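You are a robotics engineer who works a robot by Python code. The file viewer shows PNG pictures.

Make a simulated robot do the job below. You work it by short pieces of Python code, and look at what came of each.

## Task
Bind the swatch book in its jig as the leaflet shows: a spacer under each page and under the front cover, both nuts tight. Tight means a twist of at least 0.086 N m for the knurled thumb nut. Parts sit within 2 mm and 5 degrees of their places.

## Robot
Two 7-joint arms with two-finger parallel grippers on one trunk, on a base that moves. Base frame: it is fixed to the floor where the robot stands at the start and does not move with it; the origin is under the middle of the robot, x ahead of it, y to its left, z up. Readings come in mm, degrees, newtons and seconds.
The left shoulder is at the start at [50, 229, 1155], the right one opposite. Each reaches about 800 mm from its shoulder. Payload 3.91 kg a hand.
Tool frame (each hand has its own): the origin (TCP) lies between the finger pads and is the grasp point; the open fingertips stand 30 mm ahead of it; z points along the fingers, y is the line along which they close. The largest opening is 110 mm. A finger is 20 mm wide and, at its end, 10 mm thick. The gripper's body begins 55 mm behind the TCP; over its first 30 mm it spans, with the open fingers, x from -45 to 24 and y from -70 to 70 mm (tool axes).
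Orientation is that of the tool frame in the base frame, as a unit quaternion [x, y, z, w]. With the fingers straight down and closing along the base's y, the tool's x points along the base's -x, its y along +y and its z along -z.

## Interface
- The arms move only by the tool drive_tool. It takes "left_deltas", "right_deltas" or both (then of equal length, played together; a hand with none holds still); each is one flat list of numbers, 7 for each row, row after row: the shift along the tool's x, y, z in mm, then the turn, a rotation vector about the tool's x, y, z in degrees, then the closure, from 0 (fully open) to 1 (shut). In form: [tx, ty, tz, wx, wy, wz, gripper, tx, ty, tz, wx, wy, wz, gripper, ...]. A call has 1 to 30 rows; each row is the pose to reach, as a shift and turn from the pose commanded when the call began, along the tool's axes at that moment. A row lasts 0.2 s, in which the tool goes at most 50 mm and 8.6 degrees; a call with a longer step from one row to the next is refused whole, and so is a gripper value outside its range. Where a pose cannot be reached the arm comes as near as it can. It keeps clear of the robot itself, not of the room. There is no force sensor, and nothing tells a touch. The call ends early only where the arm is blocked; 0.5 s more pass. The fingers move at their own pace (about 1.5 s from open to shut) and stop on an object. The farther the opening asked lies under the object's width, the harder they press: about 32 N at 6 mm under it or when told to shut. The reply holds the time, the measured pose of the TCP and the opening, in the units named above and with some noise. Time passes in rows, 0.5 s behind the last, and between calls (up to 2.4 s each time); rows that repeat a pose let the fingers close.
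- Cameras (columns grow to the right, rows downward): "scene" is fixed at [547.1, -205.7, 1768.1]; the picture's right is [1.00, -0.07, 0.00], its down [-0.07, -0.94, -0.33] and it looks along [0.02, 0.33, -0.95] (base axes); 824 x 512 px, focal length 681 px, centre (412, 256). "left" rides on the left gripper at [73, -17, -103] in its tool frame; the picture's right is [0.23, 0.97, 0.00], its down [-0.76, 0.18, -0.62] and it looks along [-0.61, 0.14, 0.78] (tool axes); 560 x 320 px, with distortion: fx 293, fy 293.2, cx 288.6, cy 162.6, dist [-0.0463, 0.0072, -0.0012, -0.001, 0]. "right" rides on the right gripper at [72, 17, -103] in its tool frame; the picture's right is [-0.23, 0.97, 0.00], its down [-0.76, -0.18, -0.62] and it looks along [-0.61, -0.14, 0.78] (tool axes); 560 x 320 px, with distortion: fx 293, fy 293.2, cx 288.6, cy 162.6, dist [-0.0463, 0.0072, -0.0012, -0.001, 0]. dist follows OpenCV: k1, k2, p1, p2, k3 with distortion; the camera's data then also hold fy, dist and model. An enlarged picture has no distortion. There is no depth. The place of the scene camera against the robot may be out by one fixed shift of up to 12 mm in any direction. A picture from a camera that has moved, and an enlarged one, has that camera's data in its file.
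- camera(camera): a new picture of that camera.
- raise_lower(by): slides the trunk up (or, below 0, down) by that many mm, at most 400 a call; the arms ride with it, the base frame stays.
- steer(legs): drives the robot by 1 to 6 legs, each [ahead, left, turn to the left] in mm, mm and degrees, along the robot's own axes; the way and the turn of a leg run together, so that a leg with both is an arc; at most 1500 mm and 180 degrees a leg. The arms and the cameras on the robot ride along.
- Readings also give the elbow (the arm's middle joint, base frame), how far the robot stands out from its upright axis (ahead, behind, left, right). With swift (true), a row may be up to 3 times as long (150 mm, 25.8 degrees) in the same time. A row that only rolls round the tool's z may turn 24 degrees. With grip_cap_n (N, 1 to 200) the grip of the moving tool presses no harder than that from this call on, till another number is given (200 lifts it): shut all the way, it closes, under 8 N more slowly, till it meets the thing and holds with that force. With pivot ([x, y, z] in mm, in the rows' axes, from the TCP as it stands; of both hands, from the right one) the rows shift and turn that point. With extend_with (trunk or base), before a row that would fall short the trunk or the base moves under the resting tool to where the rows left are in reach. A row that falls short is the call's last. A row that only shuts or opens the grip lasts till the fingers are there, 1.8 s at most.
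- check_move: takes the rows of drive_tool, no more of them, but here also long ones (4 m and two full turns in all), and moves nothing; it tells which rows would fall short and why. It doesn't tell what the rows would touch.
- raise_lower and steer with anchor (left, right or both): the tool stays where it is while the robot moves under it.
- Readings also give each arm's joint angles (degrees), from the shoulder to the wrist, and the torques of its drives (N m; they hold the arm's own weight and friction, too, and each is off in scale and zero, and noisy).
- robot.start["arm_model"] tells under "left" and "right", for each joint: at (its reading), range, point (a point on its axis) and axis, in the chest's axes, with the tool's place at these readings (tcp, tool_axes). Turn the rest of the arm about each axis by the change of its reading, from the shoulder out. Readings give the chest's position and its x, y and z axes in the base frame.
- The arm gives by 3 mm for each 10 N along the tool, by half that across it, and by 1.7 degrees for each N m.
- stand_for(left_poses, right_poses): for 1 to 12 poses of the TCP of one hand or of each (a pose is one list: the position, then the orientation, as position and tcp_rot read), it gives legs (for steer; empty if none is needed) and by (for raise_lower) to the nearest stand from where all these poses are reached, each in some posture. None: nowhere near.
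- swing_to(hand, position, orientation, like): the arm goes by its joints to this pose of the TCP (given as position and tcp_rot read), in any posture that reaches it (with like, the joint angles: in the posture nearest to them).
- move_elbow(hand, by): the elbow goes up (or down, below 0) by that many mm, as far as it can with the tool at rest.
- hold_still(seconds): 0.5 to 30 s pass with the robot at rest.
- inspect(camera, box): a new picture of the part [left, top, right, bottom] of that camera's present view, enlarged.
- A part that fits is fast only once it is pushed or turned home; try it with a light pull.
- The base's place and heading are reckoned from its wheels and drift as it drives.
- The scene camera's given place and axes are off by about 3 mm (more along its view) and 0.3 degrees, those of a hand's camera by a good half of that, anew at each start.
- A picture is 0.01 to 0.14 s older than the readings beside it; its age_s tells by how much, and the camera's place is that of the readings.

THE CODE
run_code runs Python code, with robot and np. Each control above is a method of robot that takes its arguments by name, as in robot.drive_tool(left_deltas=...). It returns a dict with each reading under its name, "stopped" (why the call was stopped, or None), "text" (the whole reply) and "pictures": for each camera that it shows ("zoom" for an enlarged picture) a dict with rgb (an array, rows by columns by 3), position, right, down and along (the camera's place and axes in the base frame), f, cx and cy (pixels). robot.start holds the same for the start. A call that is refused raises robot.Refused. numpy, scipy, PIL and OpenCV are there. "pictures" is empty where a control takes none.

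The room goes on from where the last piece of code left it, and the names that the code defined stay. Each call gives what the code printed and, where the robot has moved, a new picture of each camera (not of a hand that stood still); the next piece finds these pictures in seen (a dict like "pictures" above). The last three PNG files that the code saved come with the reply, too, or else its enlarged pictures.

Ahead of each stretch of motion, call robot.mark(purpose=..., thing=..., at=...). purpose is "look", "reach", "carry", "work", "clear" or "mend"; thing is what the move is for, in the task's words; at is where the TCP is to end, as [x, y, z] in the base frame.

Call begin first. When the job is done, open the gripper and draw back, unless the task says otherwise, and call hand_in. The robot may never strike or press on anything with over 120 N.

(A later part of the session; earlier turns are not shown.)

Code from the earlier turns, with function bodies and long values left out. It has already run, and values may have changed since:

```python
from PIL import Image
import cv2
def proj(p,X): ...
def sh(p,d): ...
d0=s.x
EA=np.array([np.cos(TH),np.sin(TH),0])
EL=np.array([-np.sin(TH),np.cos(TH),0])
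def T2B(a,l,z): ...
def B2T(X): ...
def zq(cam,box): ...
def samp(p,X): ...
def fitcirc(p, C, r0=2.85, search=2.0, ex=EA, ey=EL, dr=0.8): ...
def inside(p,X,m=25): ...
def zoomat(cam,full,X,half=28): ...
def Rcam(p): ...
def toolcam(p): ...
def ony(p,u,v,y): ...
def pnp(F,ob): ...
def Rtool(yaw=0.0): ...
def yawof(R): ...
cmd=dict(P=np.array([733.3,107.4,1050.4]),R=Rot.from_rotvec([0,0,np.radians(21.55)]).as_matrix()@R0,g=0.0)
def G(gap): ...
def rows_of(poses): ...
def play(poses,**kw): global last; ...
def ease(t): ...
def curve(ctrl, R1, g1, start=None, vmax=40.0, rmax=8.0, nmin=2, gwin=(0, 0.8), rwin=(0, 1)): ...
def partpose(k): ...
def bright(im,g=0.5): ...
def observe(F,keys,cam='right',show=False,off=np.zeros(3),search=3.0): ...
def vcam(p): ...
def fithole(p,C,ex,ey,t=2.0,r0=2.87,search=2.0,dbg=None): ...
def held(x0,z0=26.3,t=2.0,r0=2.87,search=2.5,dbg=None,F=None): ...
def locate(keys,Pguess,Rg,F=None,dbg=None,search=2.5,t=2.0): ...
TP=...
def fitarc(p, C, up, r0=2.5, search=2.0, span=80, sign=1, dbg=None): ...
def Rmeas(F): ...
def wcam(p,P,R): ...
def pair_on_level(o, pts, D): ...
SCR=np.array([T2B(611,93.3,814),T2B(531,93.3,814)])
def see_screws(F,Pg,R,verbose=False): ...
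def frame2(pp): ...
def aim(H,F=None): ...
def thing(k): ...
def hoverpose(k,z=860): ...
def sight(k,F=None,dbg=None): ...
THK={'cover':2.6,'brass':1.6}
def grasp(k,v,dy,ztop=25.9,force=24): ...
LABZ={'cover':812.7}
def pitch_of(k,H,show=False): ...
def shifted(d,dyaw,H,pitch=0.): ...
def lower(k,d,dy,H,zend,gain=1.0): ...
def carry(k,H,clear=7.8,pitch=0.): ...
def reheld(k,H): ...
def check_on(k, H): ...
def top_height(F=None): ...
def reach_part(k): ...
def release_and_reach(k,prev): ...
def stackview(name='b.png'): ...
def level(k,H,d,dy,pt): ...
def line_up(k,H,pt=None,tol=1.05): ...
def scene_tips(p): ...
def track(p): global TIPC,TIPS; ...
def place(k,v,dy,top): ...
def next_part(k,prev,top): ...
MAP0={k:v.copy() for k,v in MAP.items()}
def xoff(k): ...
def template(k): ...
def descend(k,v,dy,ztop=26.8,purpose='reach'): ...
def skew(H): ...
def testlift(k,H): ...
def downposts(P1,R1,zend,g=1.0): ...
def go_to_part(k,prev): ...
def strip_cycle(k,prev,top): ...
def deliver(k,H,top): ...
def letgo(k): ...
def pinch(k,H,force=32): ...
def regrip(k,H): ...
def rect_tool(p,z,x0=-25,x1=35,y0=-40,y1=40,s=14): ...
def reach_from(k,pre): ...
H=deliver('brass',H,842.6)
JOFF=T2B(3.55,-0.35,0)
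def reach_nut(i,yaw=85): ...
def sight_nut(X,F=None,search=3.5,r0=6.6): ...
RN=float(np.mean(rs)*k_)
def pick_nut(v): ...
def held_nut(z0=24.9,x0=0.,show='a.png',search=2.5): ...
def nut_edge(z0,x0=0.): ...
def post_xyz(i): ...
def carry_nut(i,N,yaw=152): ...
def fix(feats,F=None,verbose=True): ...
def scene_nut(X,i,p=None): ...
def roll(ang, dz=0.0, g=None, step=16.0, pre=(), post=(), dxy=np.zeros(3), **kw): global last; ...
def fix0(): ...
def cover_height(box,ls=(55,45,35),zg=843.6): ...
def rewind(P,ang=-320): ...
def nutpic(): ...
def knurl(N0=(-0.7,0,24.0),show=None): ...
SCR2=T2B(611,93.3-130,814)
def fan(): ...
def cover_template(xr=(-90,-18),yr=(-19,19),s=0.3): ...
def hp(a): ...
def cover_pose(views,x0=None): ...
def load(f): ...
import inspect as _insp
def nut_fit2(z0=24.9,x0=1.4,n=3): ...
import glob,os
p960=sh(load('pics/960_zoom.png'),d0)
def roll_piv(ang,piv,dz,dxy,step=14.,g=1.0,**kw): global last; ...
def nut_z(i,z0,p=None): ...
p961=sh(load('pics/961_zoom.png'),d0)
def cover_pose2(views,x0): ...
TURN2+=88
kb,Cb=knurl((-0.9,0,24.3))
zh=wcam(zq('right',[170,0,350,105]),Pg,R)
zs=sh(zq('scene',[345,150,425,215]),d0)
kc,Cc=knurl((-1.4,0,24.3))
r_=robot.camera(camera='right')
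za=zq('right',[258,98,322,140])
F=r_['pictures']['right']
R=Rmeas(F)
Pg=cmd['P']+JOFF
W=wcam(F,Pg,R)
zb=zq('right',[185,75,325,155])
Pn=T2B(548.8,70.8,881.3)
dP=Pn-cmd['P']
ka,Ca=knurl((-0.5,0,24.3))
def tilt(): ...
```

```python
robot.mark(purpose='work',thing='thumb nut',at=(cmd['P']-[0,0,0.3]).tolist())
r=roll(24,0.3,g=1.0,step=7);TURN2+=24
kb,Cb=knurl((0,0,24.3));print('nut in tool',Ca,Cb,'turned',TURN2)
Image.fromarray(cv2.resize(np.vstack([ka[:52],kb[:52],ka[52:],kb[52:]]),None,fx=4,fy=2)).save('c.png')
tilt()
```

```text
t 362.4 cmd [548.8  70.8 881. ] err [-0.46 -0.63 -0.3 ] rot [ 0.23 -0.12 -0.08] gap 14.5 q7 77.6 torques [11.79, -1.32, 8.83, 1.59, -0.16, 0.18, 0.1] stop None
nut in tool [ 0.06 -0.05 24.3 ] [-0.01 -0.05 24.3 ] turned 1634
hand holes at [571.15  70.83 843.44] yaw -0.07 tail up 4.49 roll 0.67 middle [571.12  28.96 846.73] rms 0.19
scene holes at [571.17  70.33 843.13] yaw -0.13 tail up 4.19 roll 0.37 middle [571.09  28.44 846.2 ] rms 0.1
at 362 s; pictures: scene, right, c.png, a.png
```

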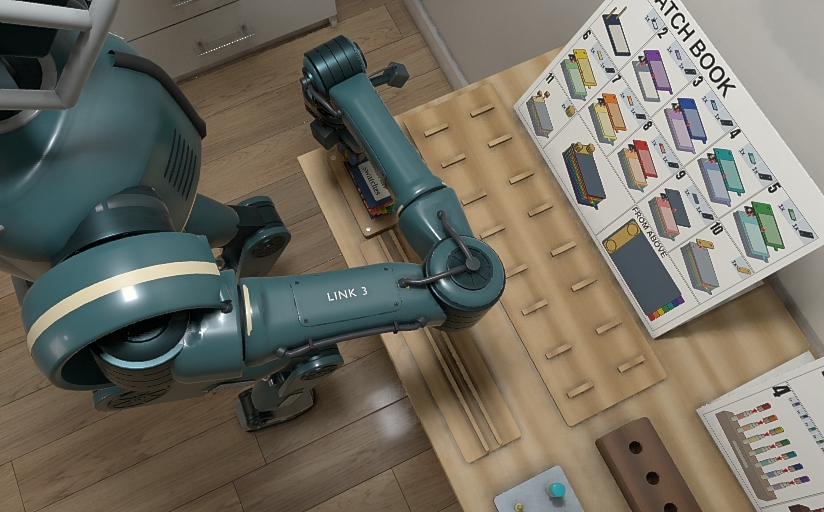

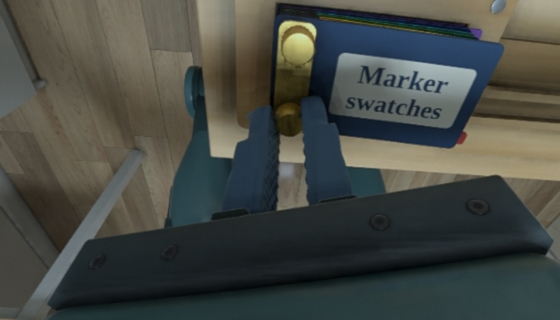

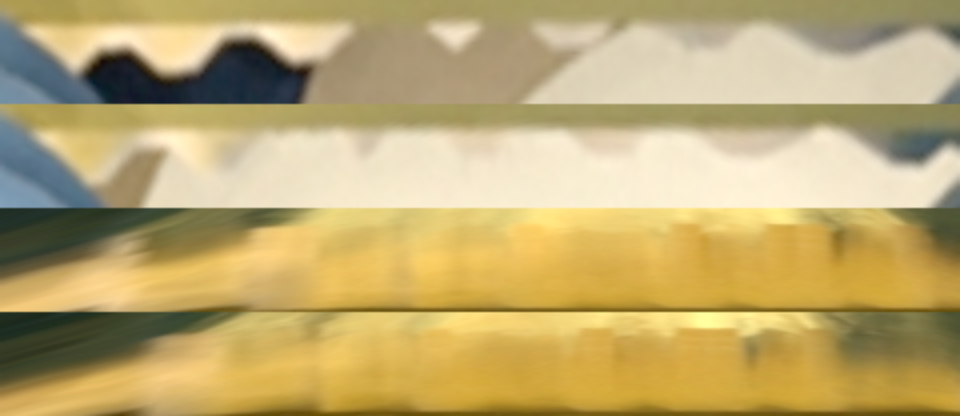

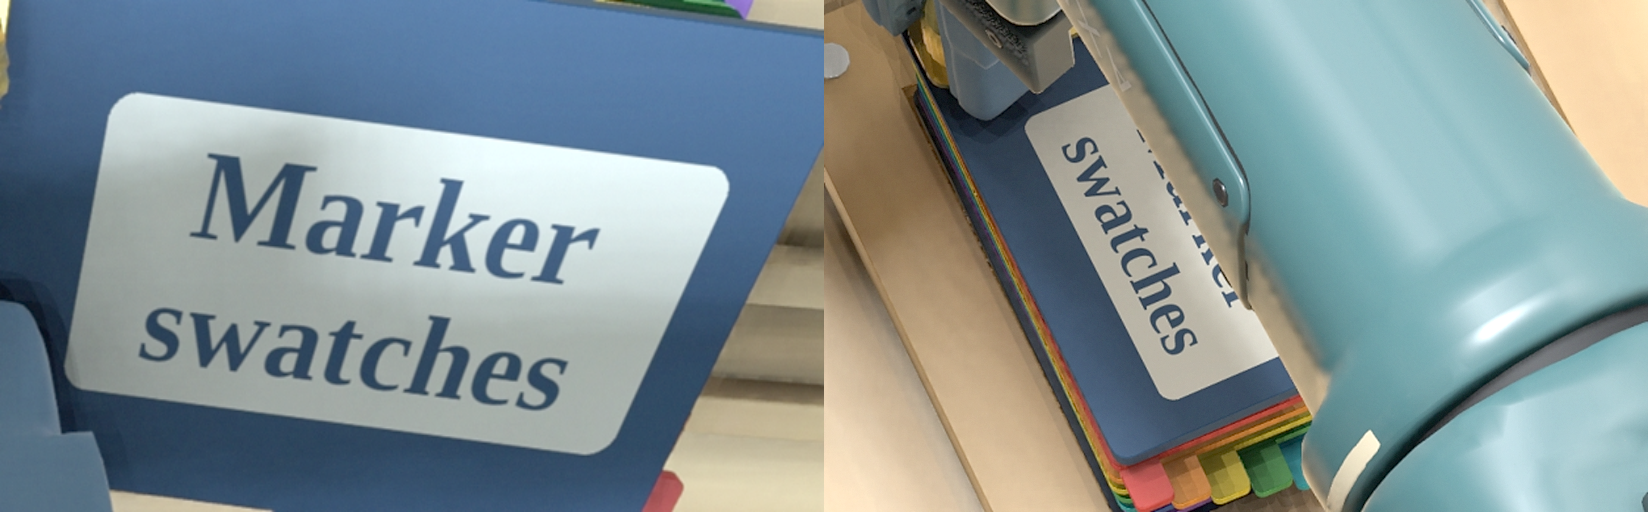

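```python
ka,Ca=knurl((0,0,24.3))
robot.mark(purpose='work',thing='thumb nut',at=(cmd['P']-[0,0,0.2]).tolist())
r=roll(20,0.2,g=1.0,step=7,grip_cap_n=31);TURN2+=20
kb,Cb=knurl((0,0,24.3));print('nut in tool',Ca,Cb,'turned',TURN2)
Image.fromarray(cv2.resize(np.vstack([ka[:52],kb[:52],ka[52:],kb[52:]]),None,fx=4,fy=2)).save('c.png')
tilt()
```

```text
t 363.6 cmd [548.8  70.8 880.8] err [-0.86  0.28  0.3 ] rot [0.25 0.07 0.55] gap 14.1 q7 96.6 torques [11.7, -0.24, 8.84, 1.38, -0.23, 0.32, 0.21] stop None
nut in tool [-0.01 -0.05 24.3 ] [-0.36 -0.09 24.3 ] turned 1654
hand holes at [570.86  70.8  843.19] yaw -0.23 tail up 5.01 roll 0.22 middle [570.71  28.96 846.85] rms 0.18
scene holes at [570.97  70.32 842.98] yaw -0.22 tail up 4.66 roll 0.34 middle [570.82  28.46 846.39] rms 0.11
at 364 s; pictures: scene, right, c.png, a.png
```

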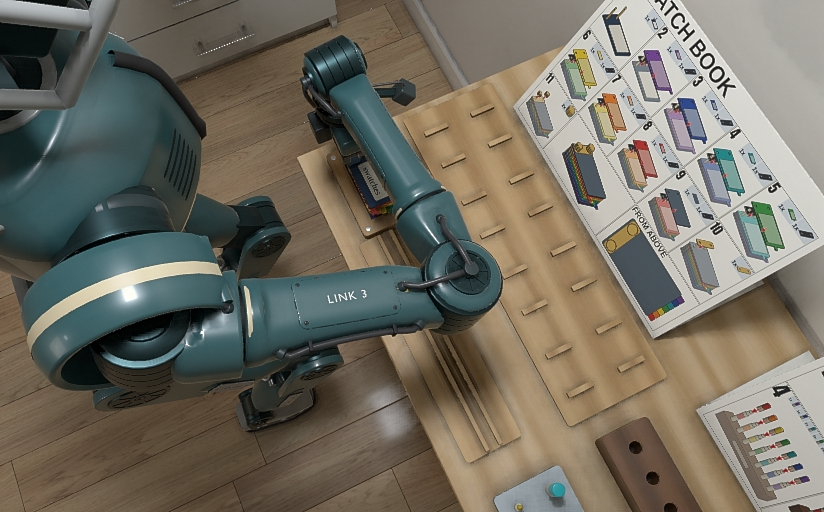

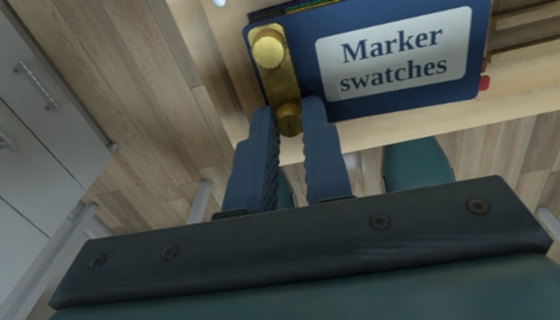

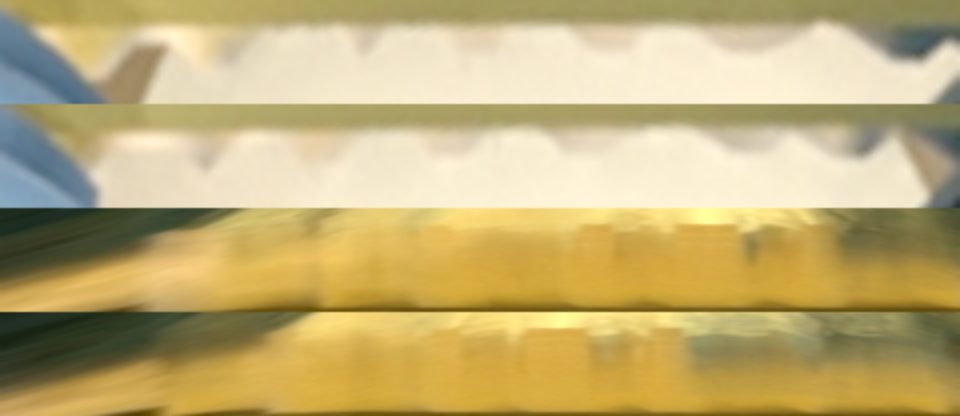

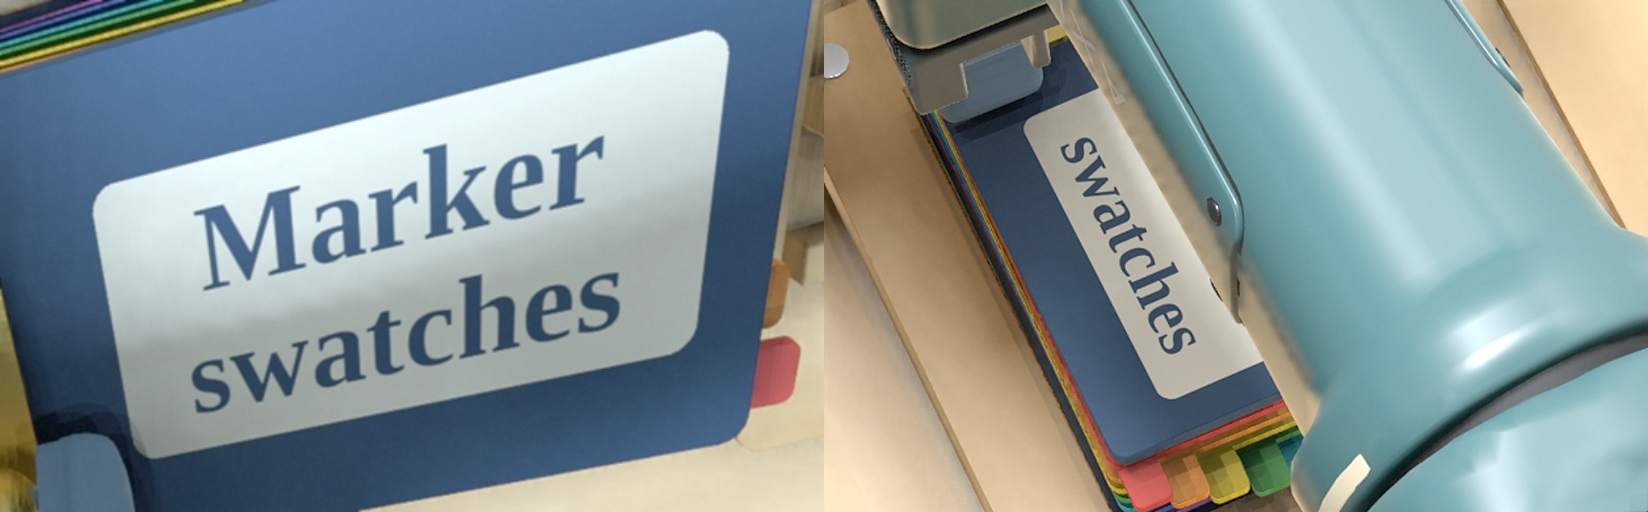

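```python
P0=cmd['P'].copy();R0=cmd['R'].copy();tgt=T2B(555,-75,965)
top=np.array([P0[0],P0[1],950.])
ps=[(P0,R0,G(23))]+curve([top,top,tgt],R0,G(45),start=(P0,R0,G(23)),vmax=26,gwin=(0.35,0.9))
for P,R_,g in ps: print(B2T(P),round(110*(1-g)))
robot.mark(purpose='clear',thing='thumb nut',at=tgt.tolist())
r=play(ps,grip_cap_n=200)
stackview();fan()
zs=sh(zq('scene',[345,150,425,215]),d0)
x=cover_pose2([(zs,(-90,-17),(-19,19))],[0,0.3,-0.6,-0.3,4.6,0.3])
z2=sh(zq('scene',[325,130,410,183]),d0)
nut_z(0,856.8,z2);nut_z(1,856.8,z2)
```

```text
[548.8  70.8 880.8] 23
[548.8   70.8  884.71] 23
[548.8   70.73 895.52] 23
[548.84  69.96 911.83] 23
[549.06  64.66 931.45] 23
[549.81  47.08 945.96] 26
[550.81  23.49 952.75] 29
[551.84  -0.77 956.71] 32
[552.82 -23.81 959.57] 36
[553.69 -44.14 961.79] 39
[554.38 -60.37 963.49] 42
[554.83 -71.11 964.6 ] 45
[555. -75. 965.] 45
t 367.0 cmd [555. -75. 965.] err [ 1.13 -0.31 -1.3 ] rot [0.14 0.09 0.1 ] gap 44.5 stop None
label ends [ 48.72 -17.84] length 66.56
holes at [571.02  70.88 841.5 ] yaw -0.21 tail up 4.9 roll 1.49 middle [570.91  29.04 845.09] rms 1.38
nut 0 top z 856.8 off axis 1.4 r 6.46 e 0.213
nut 1 top z 856.93 off axis 0.1 r 6.57 e 0.048
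at 367 s; pictures: scene, right, b.png
```

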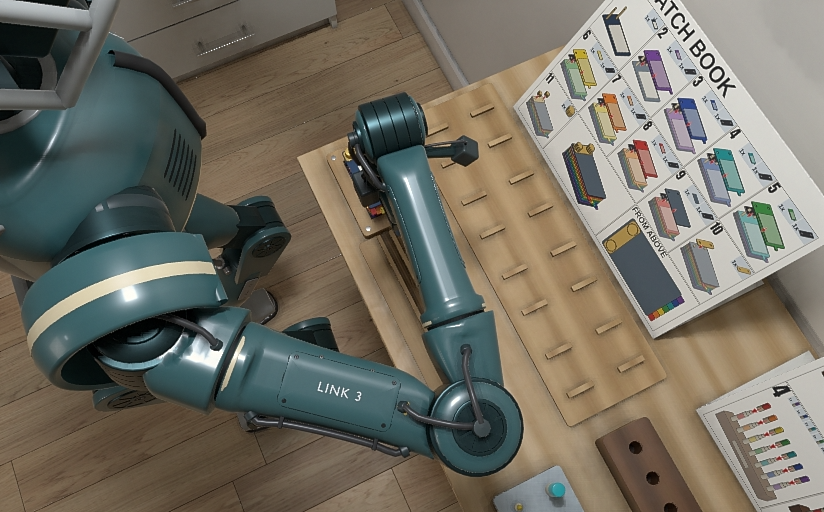

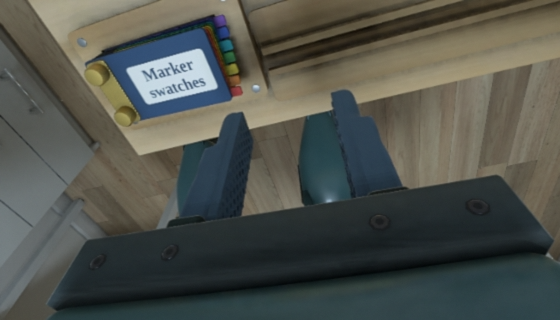

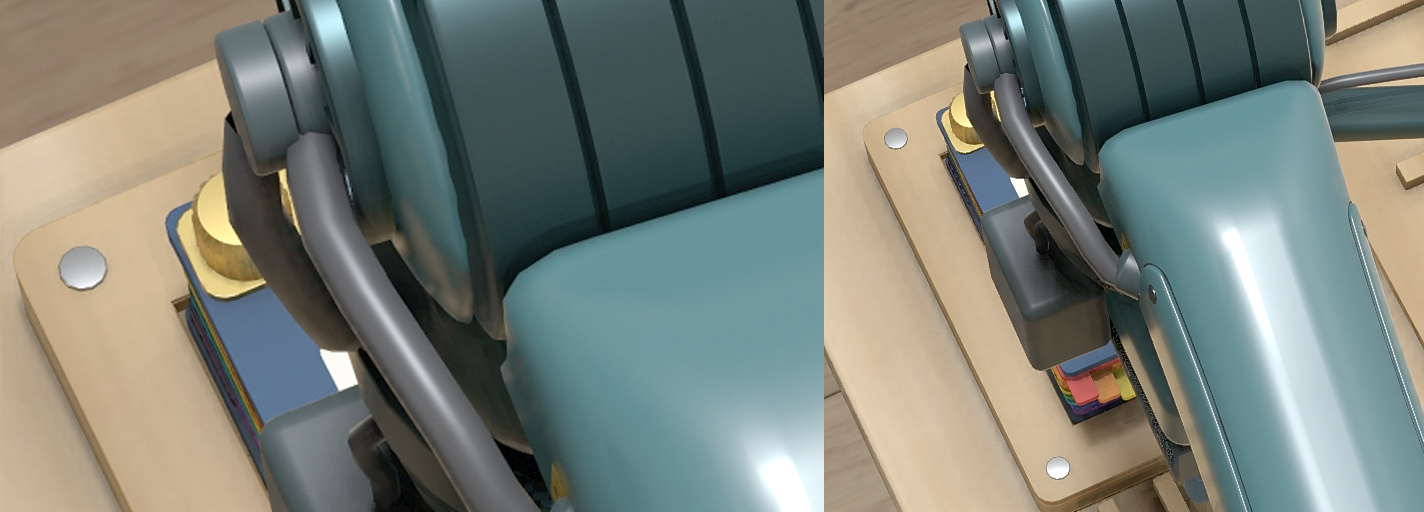

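```python
print(B2T(np.array(SCR)),B2T(np.array(SCR2)))
F=robot.camera(camera='right')['pictures']['right'];R=Rmeas(F);Pg=cmd['P']+JOFF;W=wcam(F,Pg,R)
obs=[]
for X in list(SCR)+list(np.atleast_2d(SCR2)):
    uv=proj(W,X)[0];print(uv)
    if uv[1]<6: continue
    z=wcam(zoomat('right',W,X),Pg,R);C,r_,e,_=fitcirc(z,X,r0=3.8,search=4.0,dr=0.4);print(B2T(C-X),r_,e)
    d=C-W['position'];obs.append((X,d/np.linalg.norm(d)))
zh=wcam(zq('right',[75,10,255,130]),Pg,R)
x=cover_pose2([(zh,(-90,-17),(-19,19))],[0,0.3,-0.6,-0.3,4.6,0.3])
Image.fromarray(cv2.resize(bright(zh['rgb'],0.7),None,fx=2.4,fy=2.4)).save('a.png')
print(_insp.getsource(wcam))
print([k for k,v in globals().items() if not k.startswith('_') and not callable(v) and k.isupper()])
```

```text
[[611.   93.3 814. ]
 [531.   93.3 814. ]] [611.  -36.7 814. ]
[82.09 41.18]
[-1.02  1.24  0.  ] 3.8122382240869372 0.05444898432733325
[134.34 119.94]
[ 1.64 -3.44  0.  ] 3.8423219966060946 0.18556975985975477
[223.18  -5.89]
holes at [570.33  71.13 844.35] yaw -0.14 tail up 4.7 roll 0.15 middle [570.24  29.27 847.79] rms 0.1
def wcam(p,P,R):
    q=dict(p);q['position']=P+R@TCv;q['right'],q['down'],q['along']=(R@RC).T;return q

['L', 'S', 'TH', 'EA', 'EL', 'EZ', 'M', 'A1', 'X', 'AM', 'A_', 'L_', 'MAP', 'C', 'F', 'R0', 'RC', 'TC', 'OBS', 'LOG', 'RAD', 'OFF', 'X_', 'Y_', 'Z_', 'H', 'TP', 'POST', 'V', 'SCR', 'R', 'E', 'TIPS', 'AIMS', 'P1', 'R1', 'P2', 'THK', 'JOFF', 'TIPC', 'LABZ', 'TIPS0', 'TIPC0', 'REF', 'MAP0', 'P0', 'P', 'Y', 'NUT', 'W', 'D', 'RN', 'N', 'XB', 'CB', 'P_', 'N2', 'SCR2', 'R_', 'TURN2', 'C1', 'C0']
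at 367 s; pictures: a.png
```

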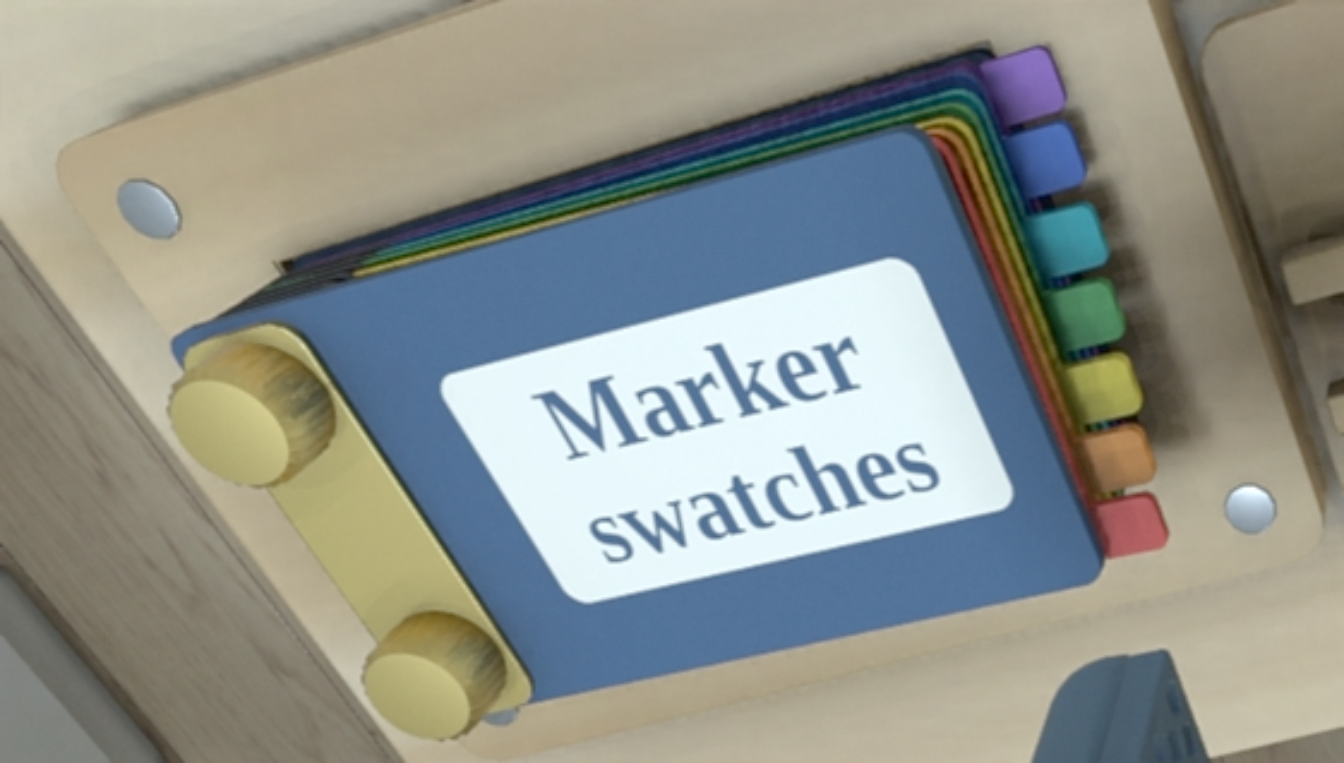

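```python
print('THK',THK,'LABZ',LABZ,'TP',TP,'H',H)
fs=sorted(glob.glob('pics/*_right.png'))
print(len(fs),fs[0],fs[-1])
sel=[f for f in sorted(glob.glob('pics/*_zoom.png')) if 620<=int(f[5:].split('_')[0])<=800]
print(len(sel))
ims=[]
for f in sel:
    im=cv2.resize(bright(np.array(Image.open(f).convert('RGB')),0.7),(200,120));cv2.putText(im,f[5:8],(2,14),0,0.5,(255,0,255),2);ims.append(im)
while len(ims)%9: ims.append(0*ims[0])
Image.fromarray(np.vstack([np.hstack(ims[i:i+9]) for i in range(0,len(ims),9)])).save('a.png')
```

```text
THK {'cover': 3.0, 'brass': 2.0} LABZ {'cover': 813.0} TP {'position': array([ 546.4 , -212.57, 1758.44]), 'right': array([ 1.  , -0.07,  0.  ]), 'down': array([-0.07, -0.94, -0.33]), 'along': array([ 0.02,  0.33, -0.95]), 'f': 3872.5, 'cx': 693.3, 'cy': 716.3, 'age_s': 0.046, 'rgb': array([[[126, 110,  85],
        [128, 111,  87],
        [128, 110,  88],
        ...,
        [ 57,  88, 164],
        [ 58,  89, 165],
        [ 57,  88, 163]],

       [[127, 111,  87],
        [128, 111,  87],
        [129, 110,  88],
        ...,
        [ 57,  88, 164],
        [ 59,  89, 166],
        [ 58,  88, 164]],

       [[127, 110,  87],
        [128, 111,  88],
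        [129, 111,  88],
        ...,
        [ 58,  88, 164],
        [ 59,  88, 165],
        [ 59,  87, 164]],

       ...,

       [[100,  85,  69],
        [101,  87,  70],
        [101,  87,  71],
        ...,
        [181, 159, 128],
        [182, 160, 128],
        [183, 160, 129]],

       [[100,  86,  69],
        [100,  86,  70],
        [101,  88,  72],
        ...,
        [182, 160, 129],
        [182, 160, 128],
        [183, 161, 130]],

       [[101,  88,  71],
        [100,  87,  71],
        [101,  88,  72],
        ...,
        [181, 159, 127],
        [179, 157, 126],
        [182, 160, 129]]], shape=(512, 824, 3), dtype=uint8)} H [[ -1.04  18.81  27.13]
 [ -0.96 -19.19  27.13]]
286 pics/000_right.png pics/997_right.png
98
at 367 s; pictures: a.png
```

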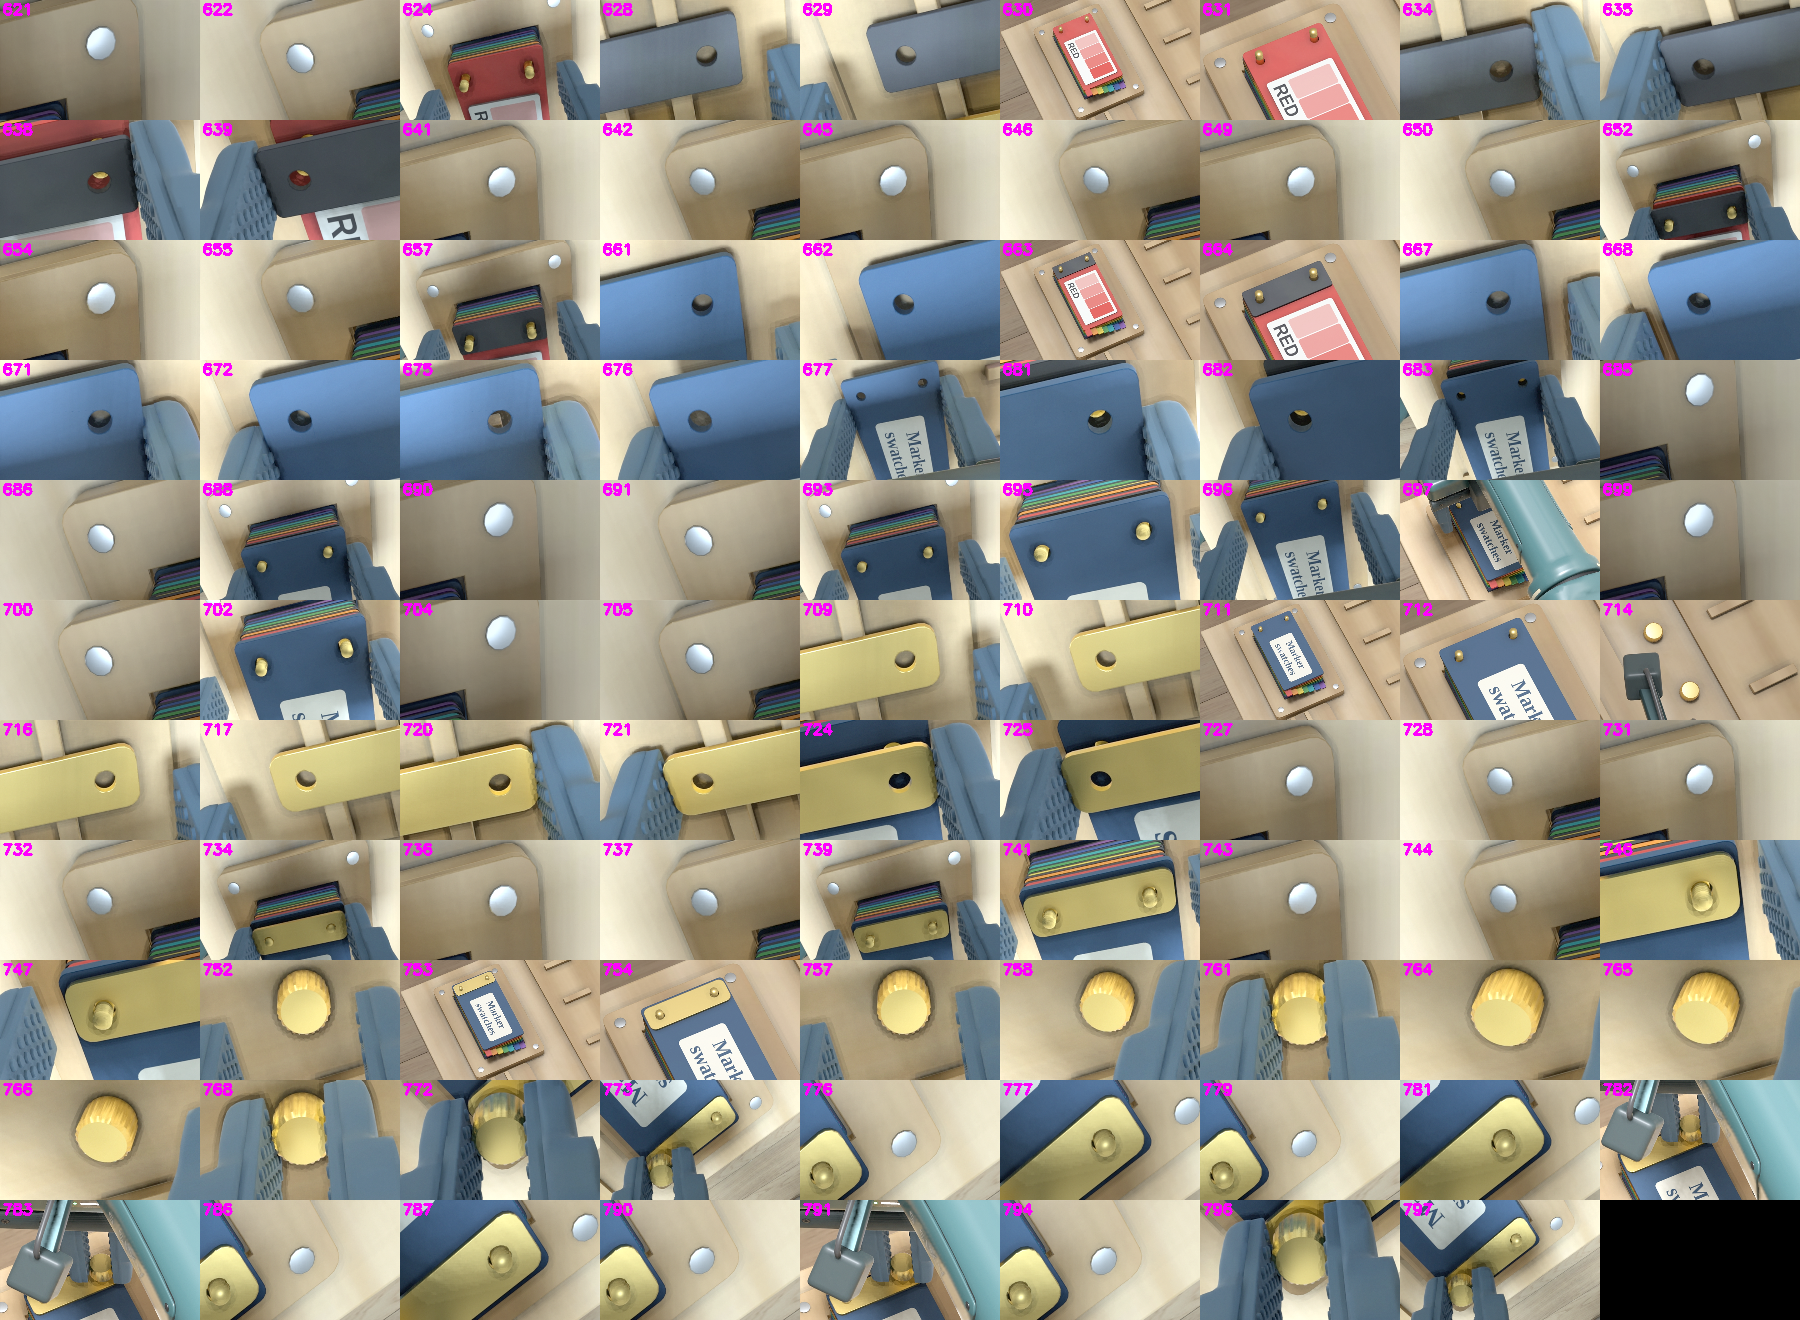

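```python
def im_(n,g=0.7,s=1): 
    a=bright(np.array(Image.open(f'pics/{n}.png').convert('RGB')),g);return cv2.resize(a,None,fx=s,fy=s,interpolation=cv2.INTER_CUBIC)
Image.fromarray(im_('664_zoom',0.7,1.6)).save('a.png')
Image.fromarray(im_('741_zoom',0.6,2.4)).save('b.png')
Image.fromarray(im_('753_zoom',0.7,1.8)).save('c.png')
```

```text
at 367 s; pictures: a.png, b.png, c.png
```

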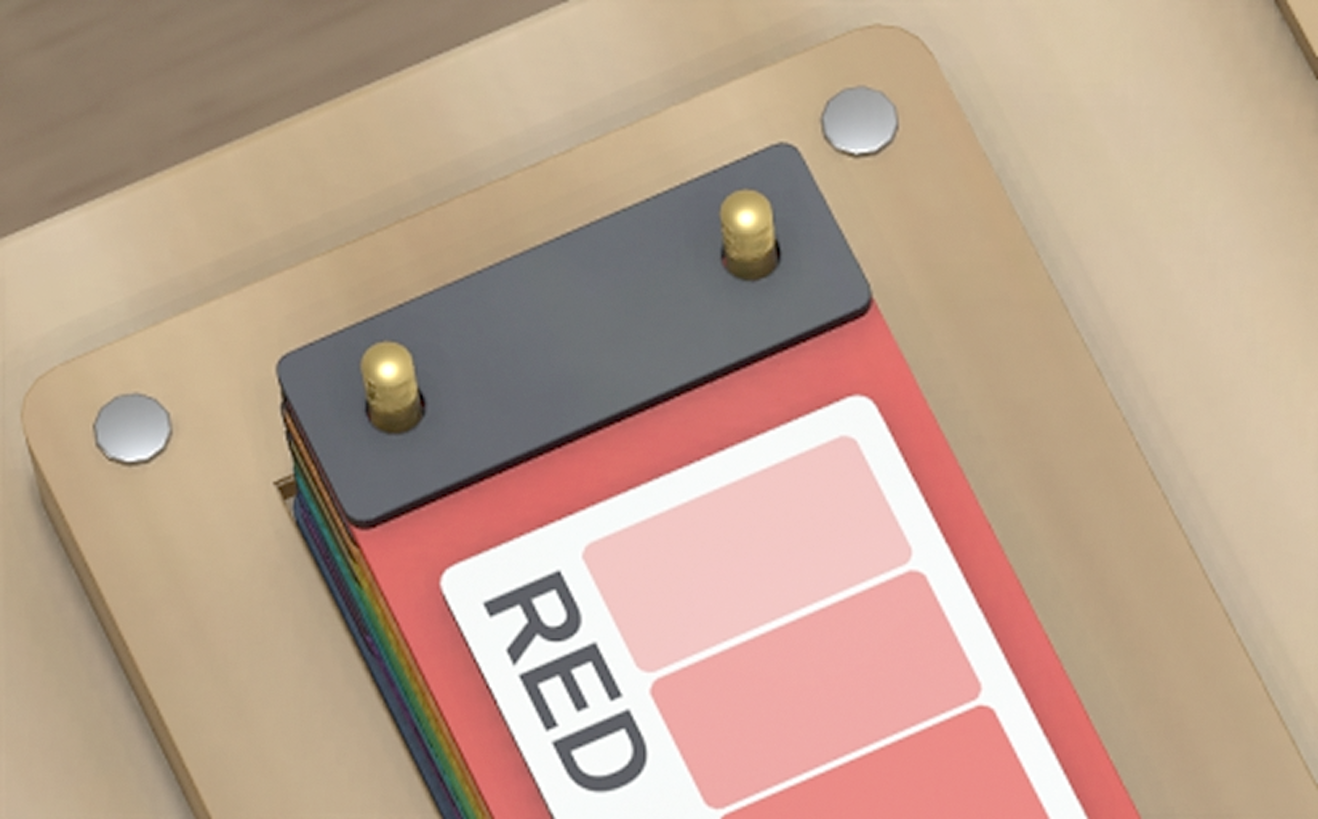

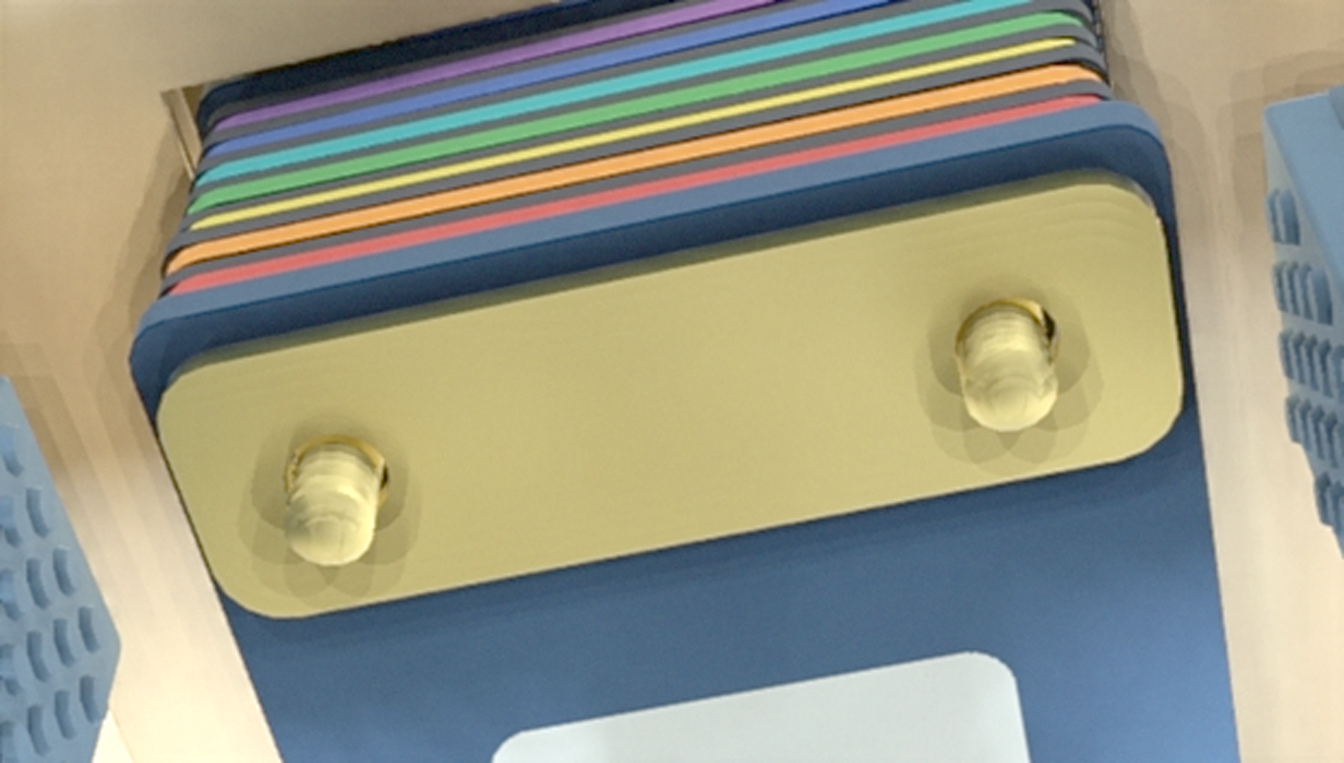

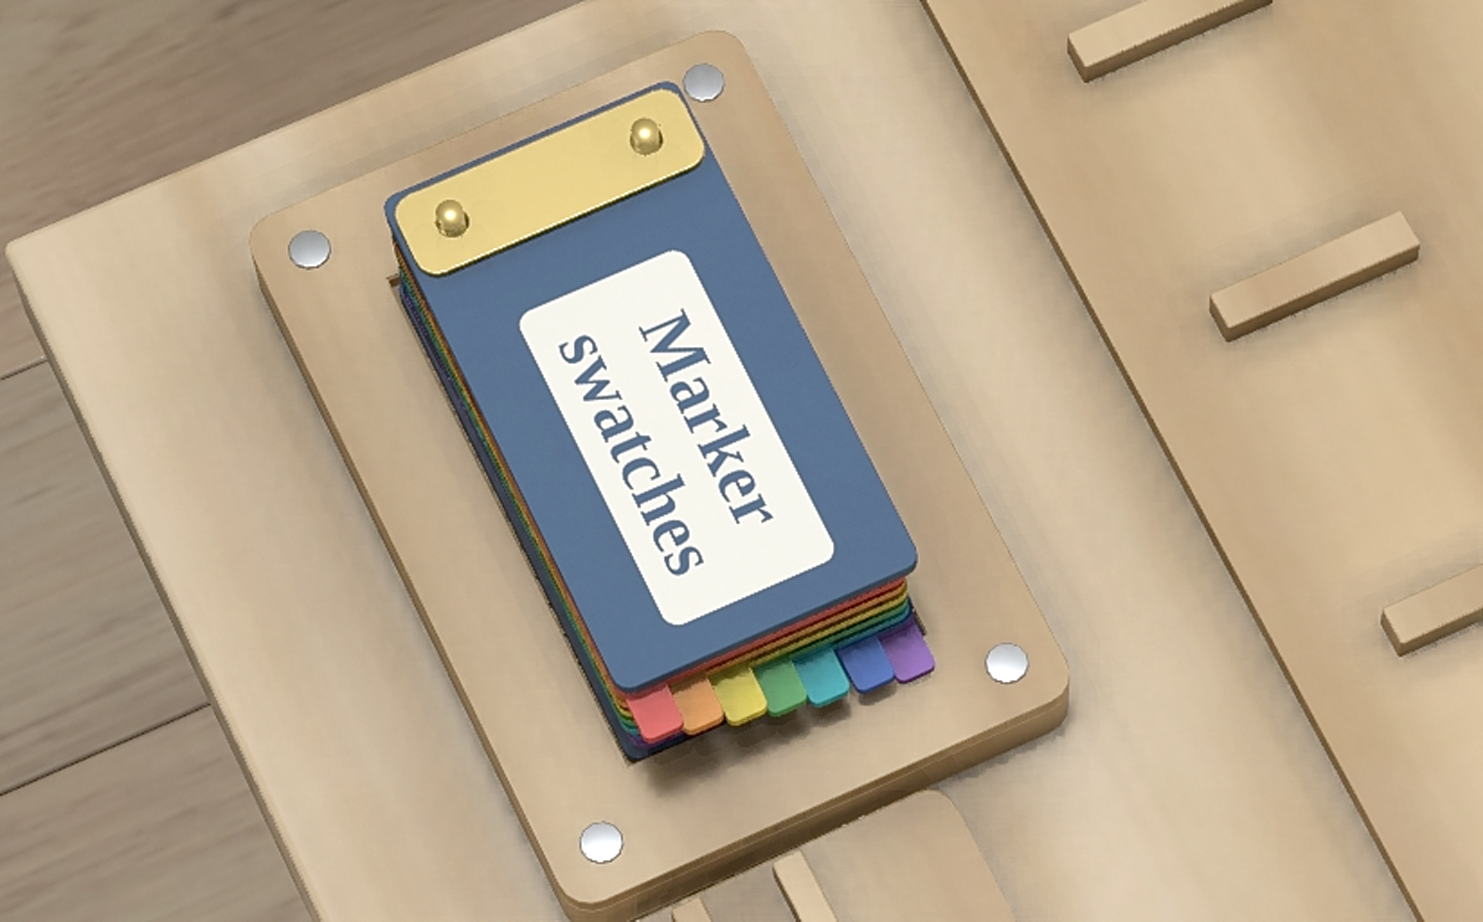

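```python
for n in ('711','753'):
    p_=sh(load(f'pics/{n}_zoom.png'),d0)
    for st in ([0,0,1,0,0,0],[0,0,2,0,0.5,0.3]):
        print(n,end=' ');cover_pose2([(p_,(-90,-17),(-19,19))],st)
for st in ([0,0.3,-0.6,-0.3,4.6,0.3],[0,0.3,0.4,-0.3,4.2,0.0]):
    print('961',end=' ');cover_pose2([(p961,(-90,-17),(-19,19))],st)
    print('959',end=' ');cover_pose2([(sh(load('pics/959_zoom.png'),d0),(-90,-17),(-19,19))],st)
a,b=B2T(MAP0['cover']);print(a,b)
```

```text
711 holes at [570.05  69.16 845.39] yaw 0.41 tail up 0.26 roll -0.38 middle [570.35  27.16 845.58] rms 0.03
711 holes at [570.04  69.14 845.43] yaw 0.41 tail up 0.26 roll -0.38 middle [570.34  27.14 845.63] rms 0.03
753 holes at [571.27  69.32 845.08] yaw -0.33 tail up 0.51 roll -0.51 middle [571.03  27.33 845.45] rms 0.03
753 holes at [571.25  69.26 845.19] yaw -0.33 tail up 0.53 roll -0.5 middle [571.01  27.27 845.58] rms 0.03
961 holes at [570.71  70.42 842.98] yaw -0.69 tail up 4.46 roll 0.31 middle [570.21  28.55 846.25] rms 0.02
959 holes at [570.53  69.77 844.27] yaw -0.7 tail up 4.55 roll 0.32 middle [570.03  27.91 847.6 ] rms 0.04
961 holes at [570.7   70.38 843.05] yaw -0.69 tail up 4.47 roll 0.31 middle [570.2   28.51 846.32] rms 0.02
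959 holes at [570.52  69.73 844.35] yaw -0.7 tail up 4.56 roll 0.32 middle [570.01  27.86 847.69] rms 0.04
[ 716.72 -174.92  813.  ] [ 678.77 -174.94  813.  ]
at 367 s; pictures: none, as the robot has not moved
```

```python
def unwrap(p,X,zoff,show_r=(6.2,8.0)):
    C,r_,e,_=fitcirc(p,X,r0=RN,search=3.5,dr=0.4)
    th=np.radians(np.arange(0,360,0.25));rr=np.arange(*show_r,0.025)
    U=np.cos(th)[:,None]*EA+np.sin(th)[:,None]*EL
    im=samp(p,C+[0,0,zoff]+rr[:,None,None]*U[None]);print(B2T(C),round(r_,2),round(e,3))
    return bright(im,0.8)
X0=post_xyz(0).copy();X0[2]=856.8;X1=post_xyz(1).copy();X1[2]=856.8
F=robot.camera(camera='right')['pictures']['right'];R=Rmeas(F);Pg=cmd['P']+JOFF;W=wcam(F,Pg,R)
zn=wcam(zoomat('right',W,X0),Pg,R)
rows=[unwrap(p960,X0,-1.2),unwrap(zn,X0,-1.2)]
img=np.vstack([np.vstack([r_,np.zeros((4,r_.shape[1],3),r_.dtype)]) for r_ in rows]).astype(np.uint8).copy()
for a in range(0,360,45): cv2.line(img,(a*4,0),(a*4,8),(255,0,0),1)
Image.fromarray(cv2.resize(img[:,0:900],None,fx=2,fy=2)).save('a.png')
u,v=proj(p960,X0)[0];u,v=int(u),int(v)
Image.fromarray(np.hstack([cv2.resize(bright(p960['rgb'],0.8)[v-70:v+90,u-80:u+80],(640,640),interpolation=cv2.INTER_CUBIC),cv2.resize(bright(zn['rgb'],0.8),(1120,640))])).save('b.png')
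```

```text
[590.04  69.6  856.8 ] 6.6 0.024
[589.25  71.23 856.8 ] 6.62 0.015
at 367 s; pictures: a.png, b.png
```

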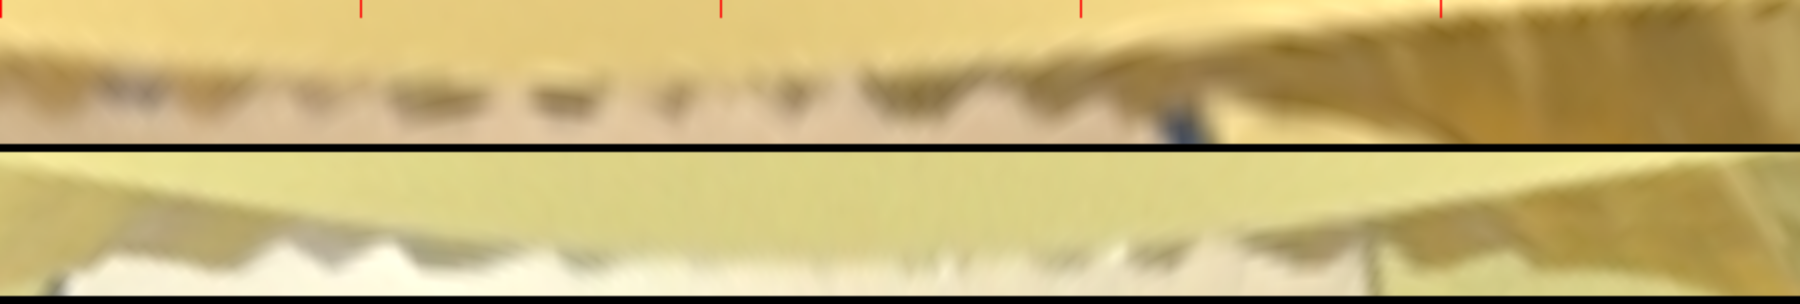

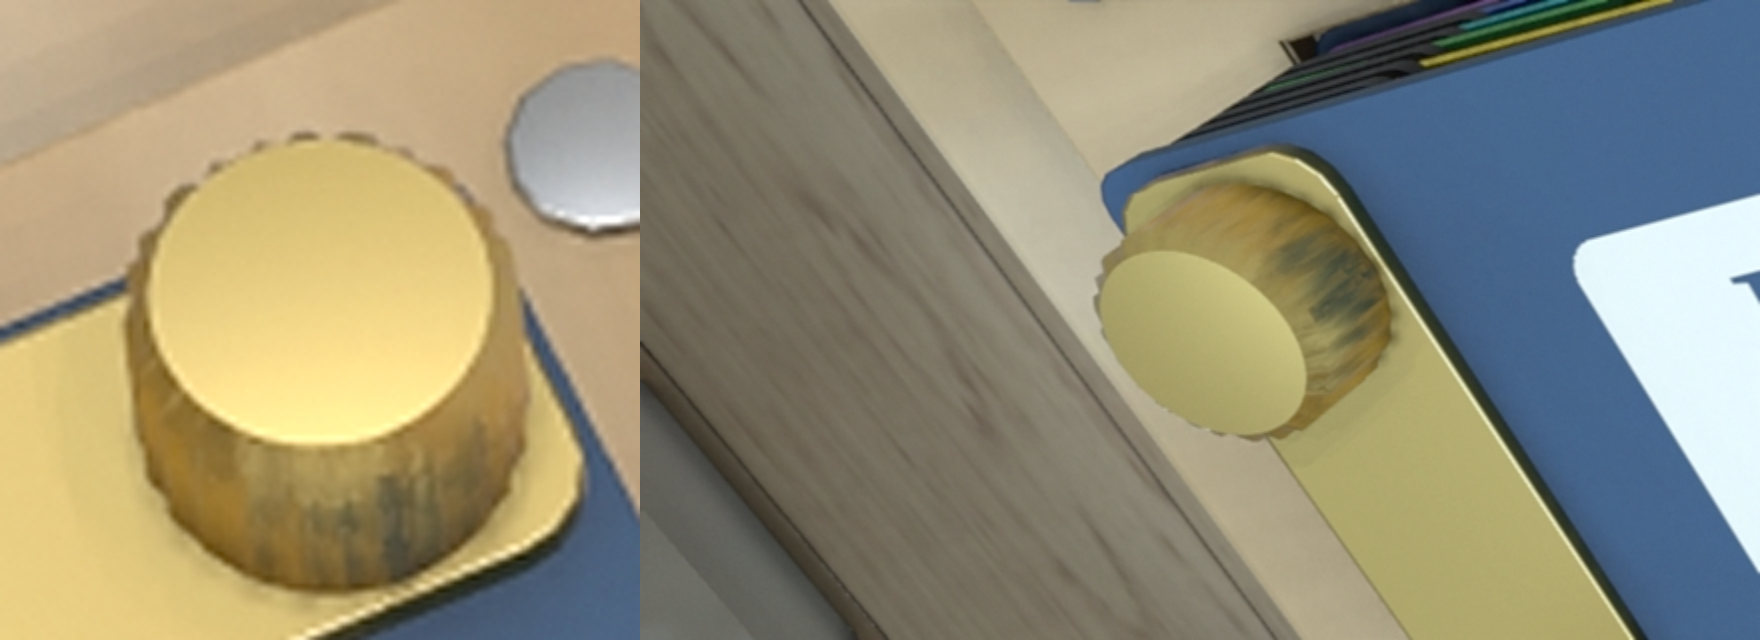

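```python
st=robot.start['pictures']['scene']['rgb']
Image.fromarray(cv2.resize(st[90:480,290:690],None,fx=3,fy=3,interpolation=cv2.INTER_CUBIC)).save('a.png')
def leaf(box):
    return zq('scene',box)['rgb']
a=leaf([515,0,725,130]);b=leaf([515,90,725,220]);c=leaf([590,180,824,335])
print(a.shape,b.shape,c.shape)
Image.fromarray(np.vstack([cv2.resize(x,(1236,768),interpolation=cv2.INTER_CUBIC) for x in (a,b)])).save('b.png')
Image.fromarray(cv2.resize(c,None,fx=1.5,fy=1.5,interpolation=cv2.INTER_CUBIC)).save('c.png')
```

```text
(512, 824, 3) (512, 824, 3) (512, 824, 3)
at 367 s; pictures: a.png, b.png, c.png
```

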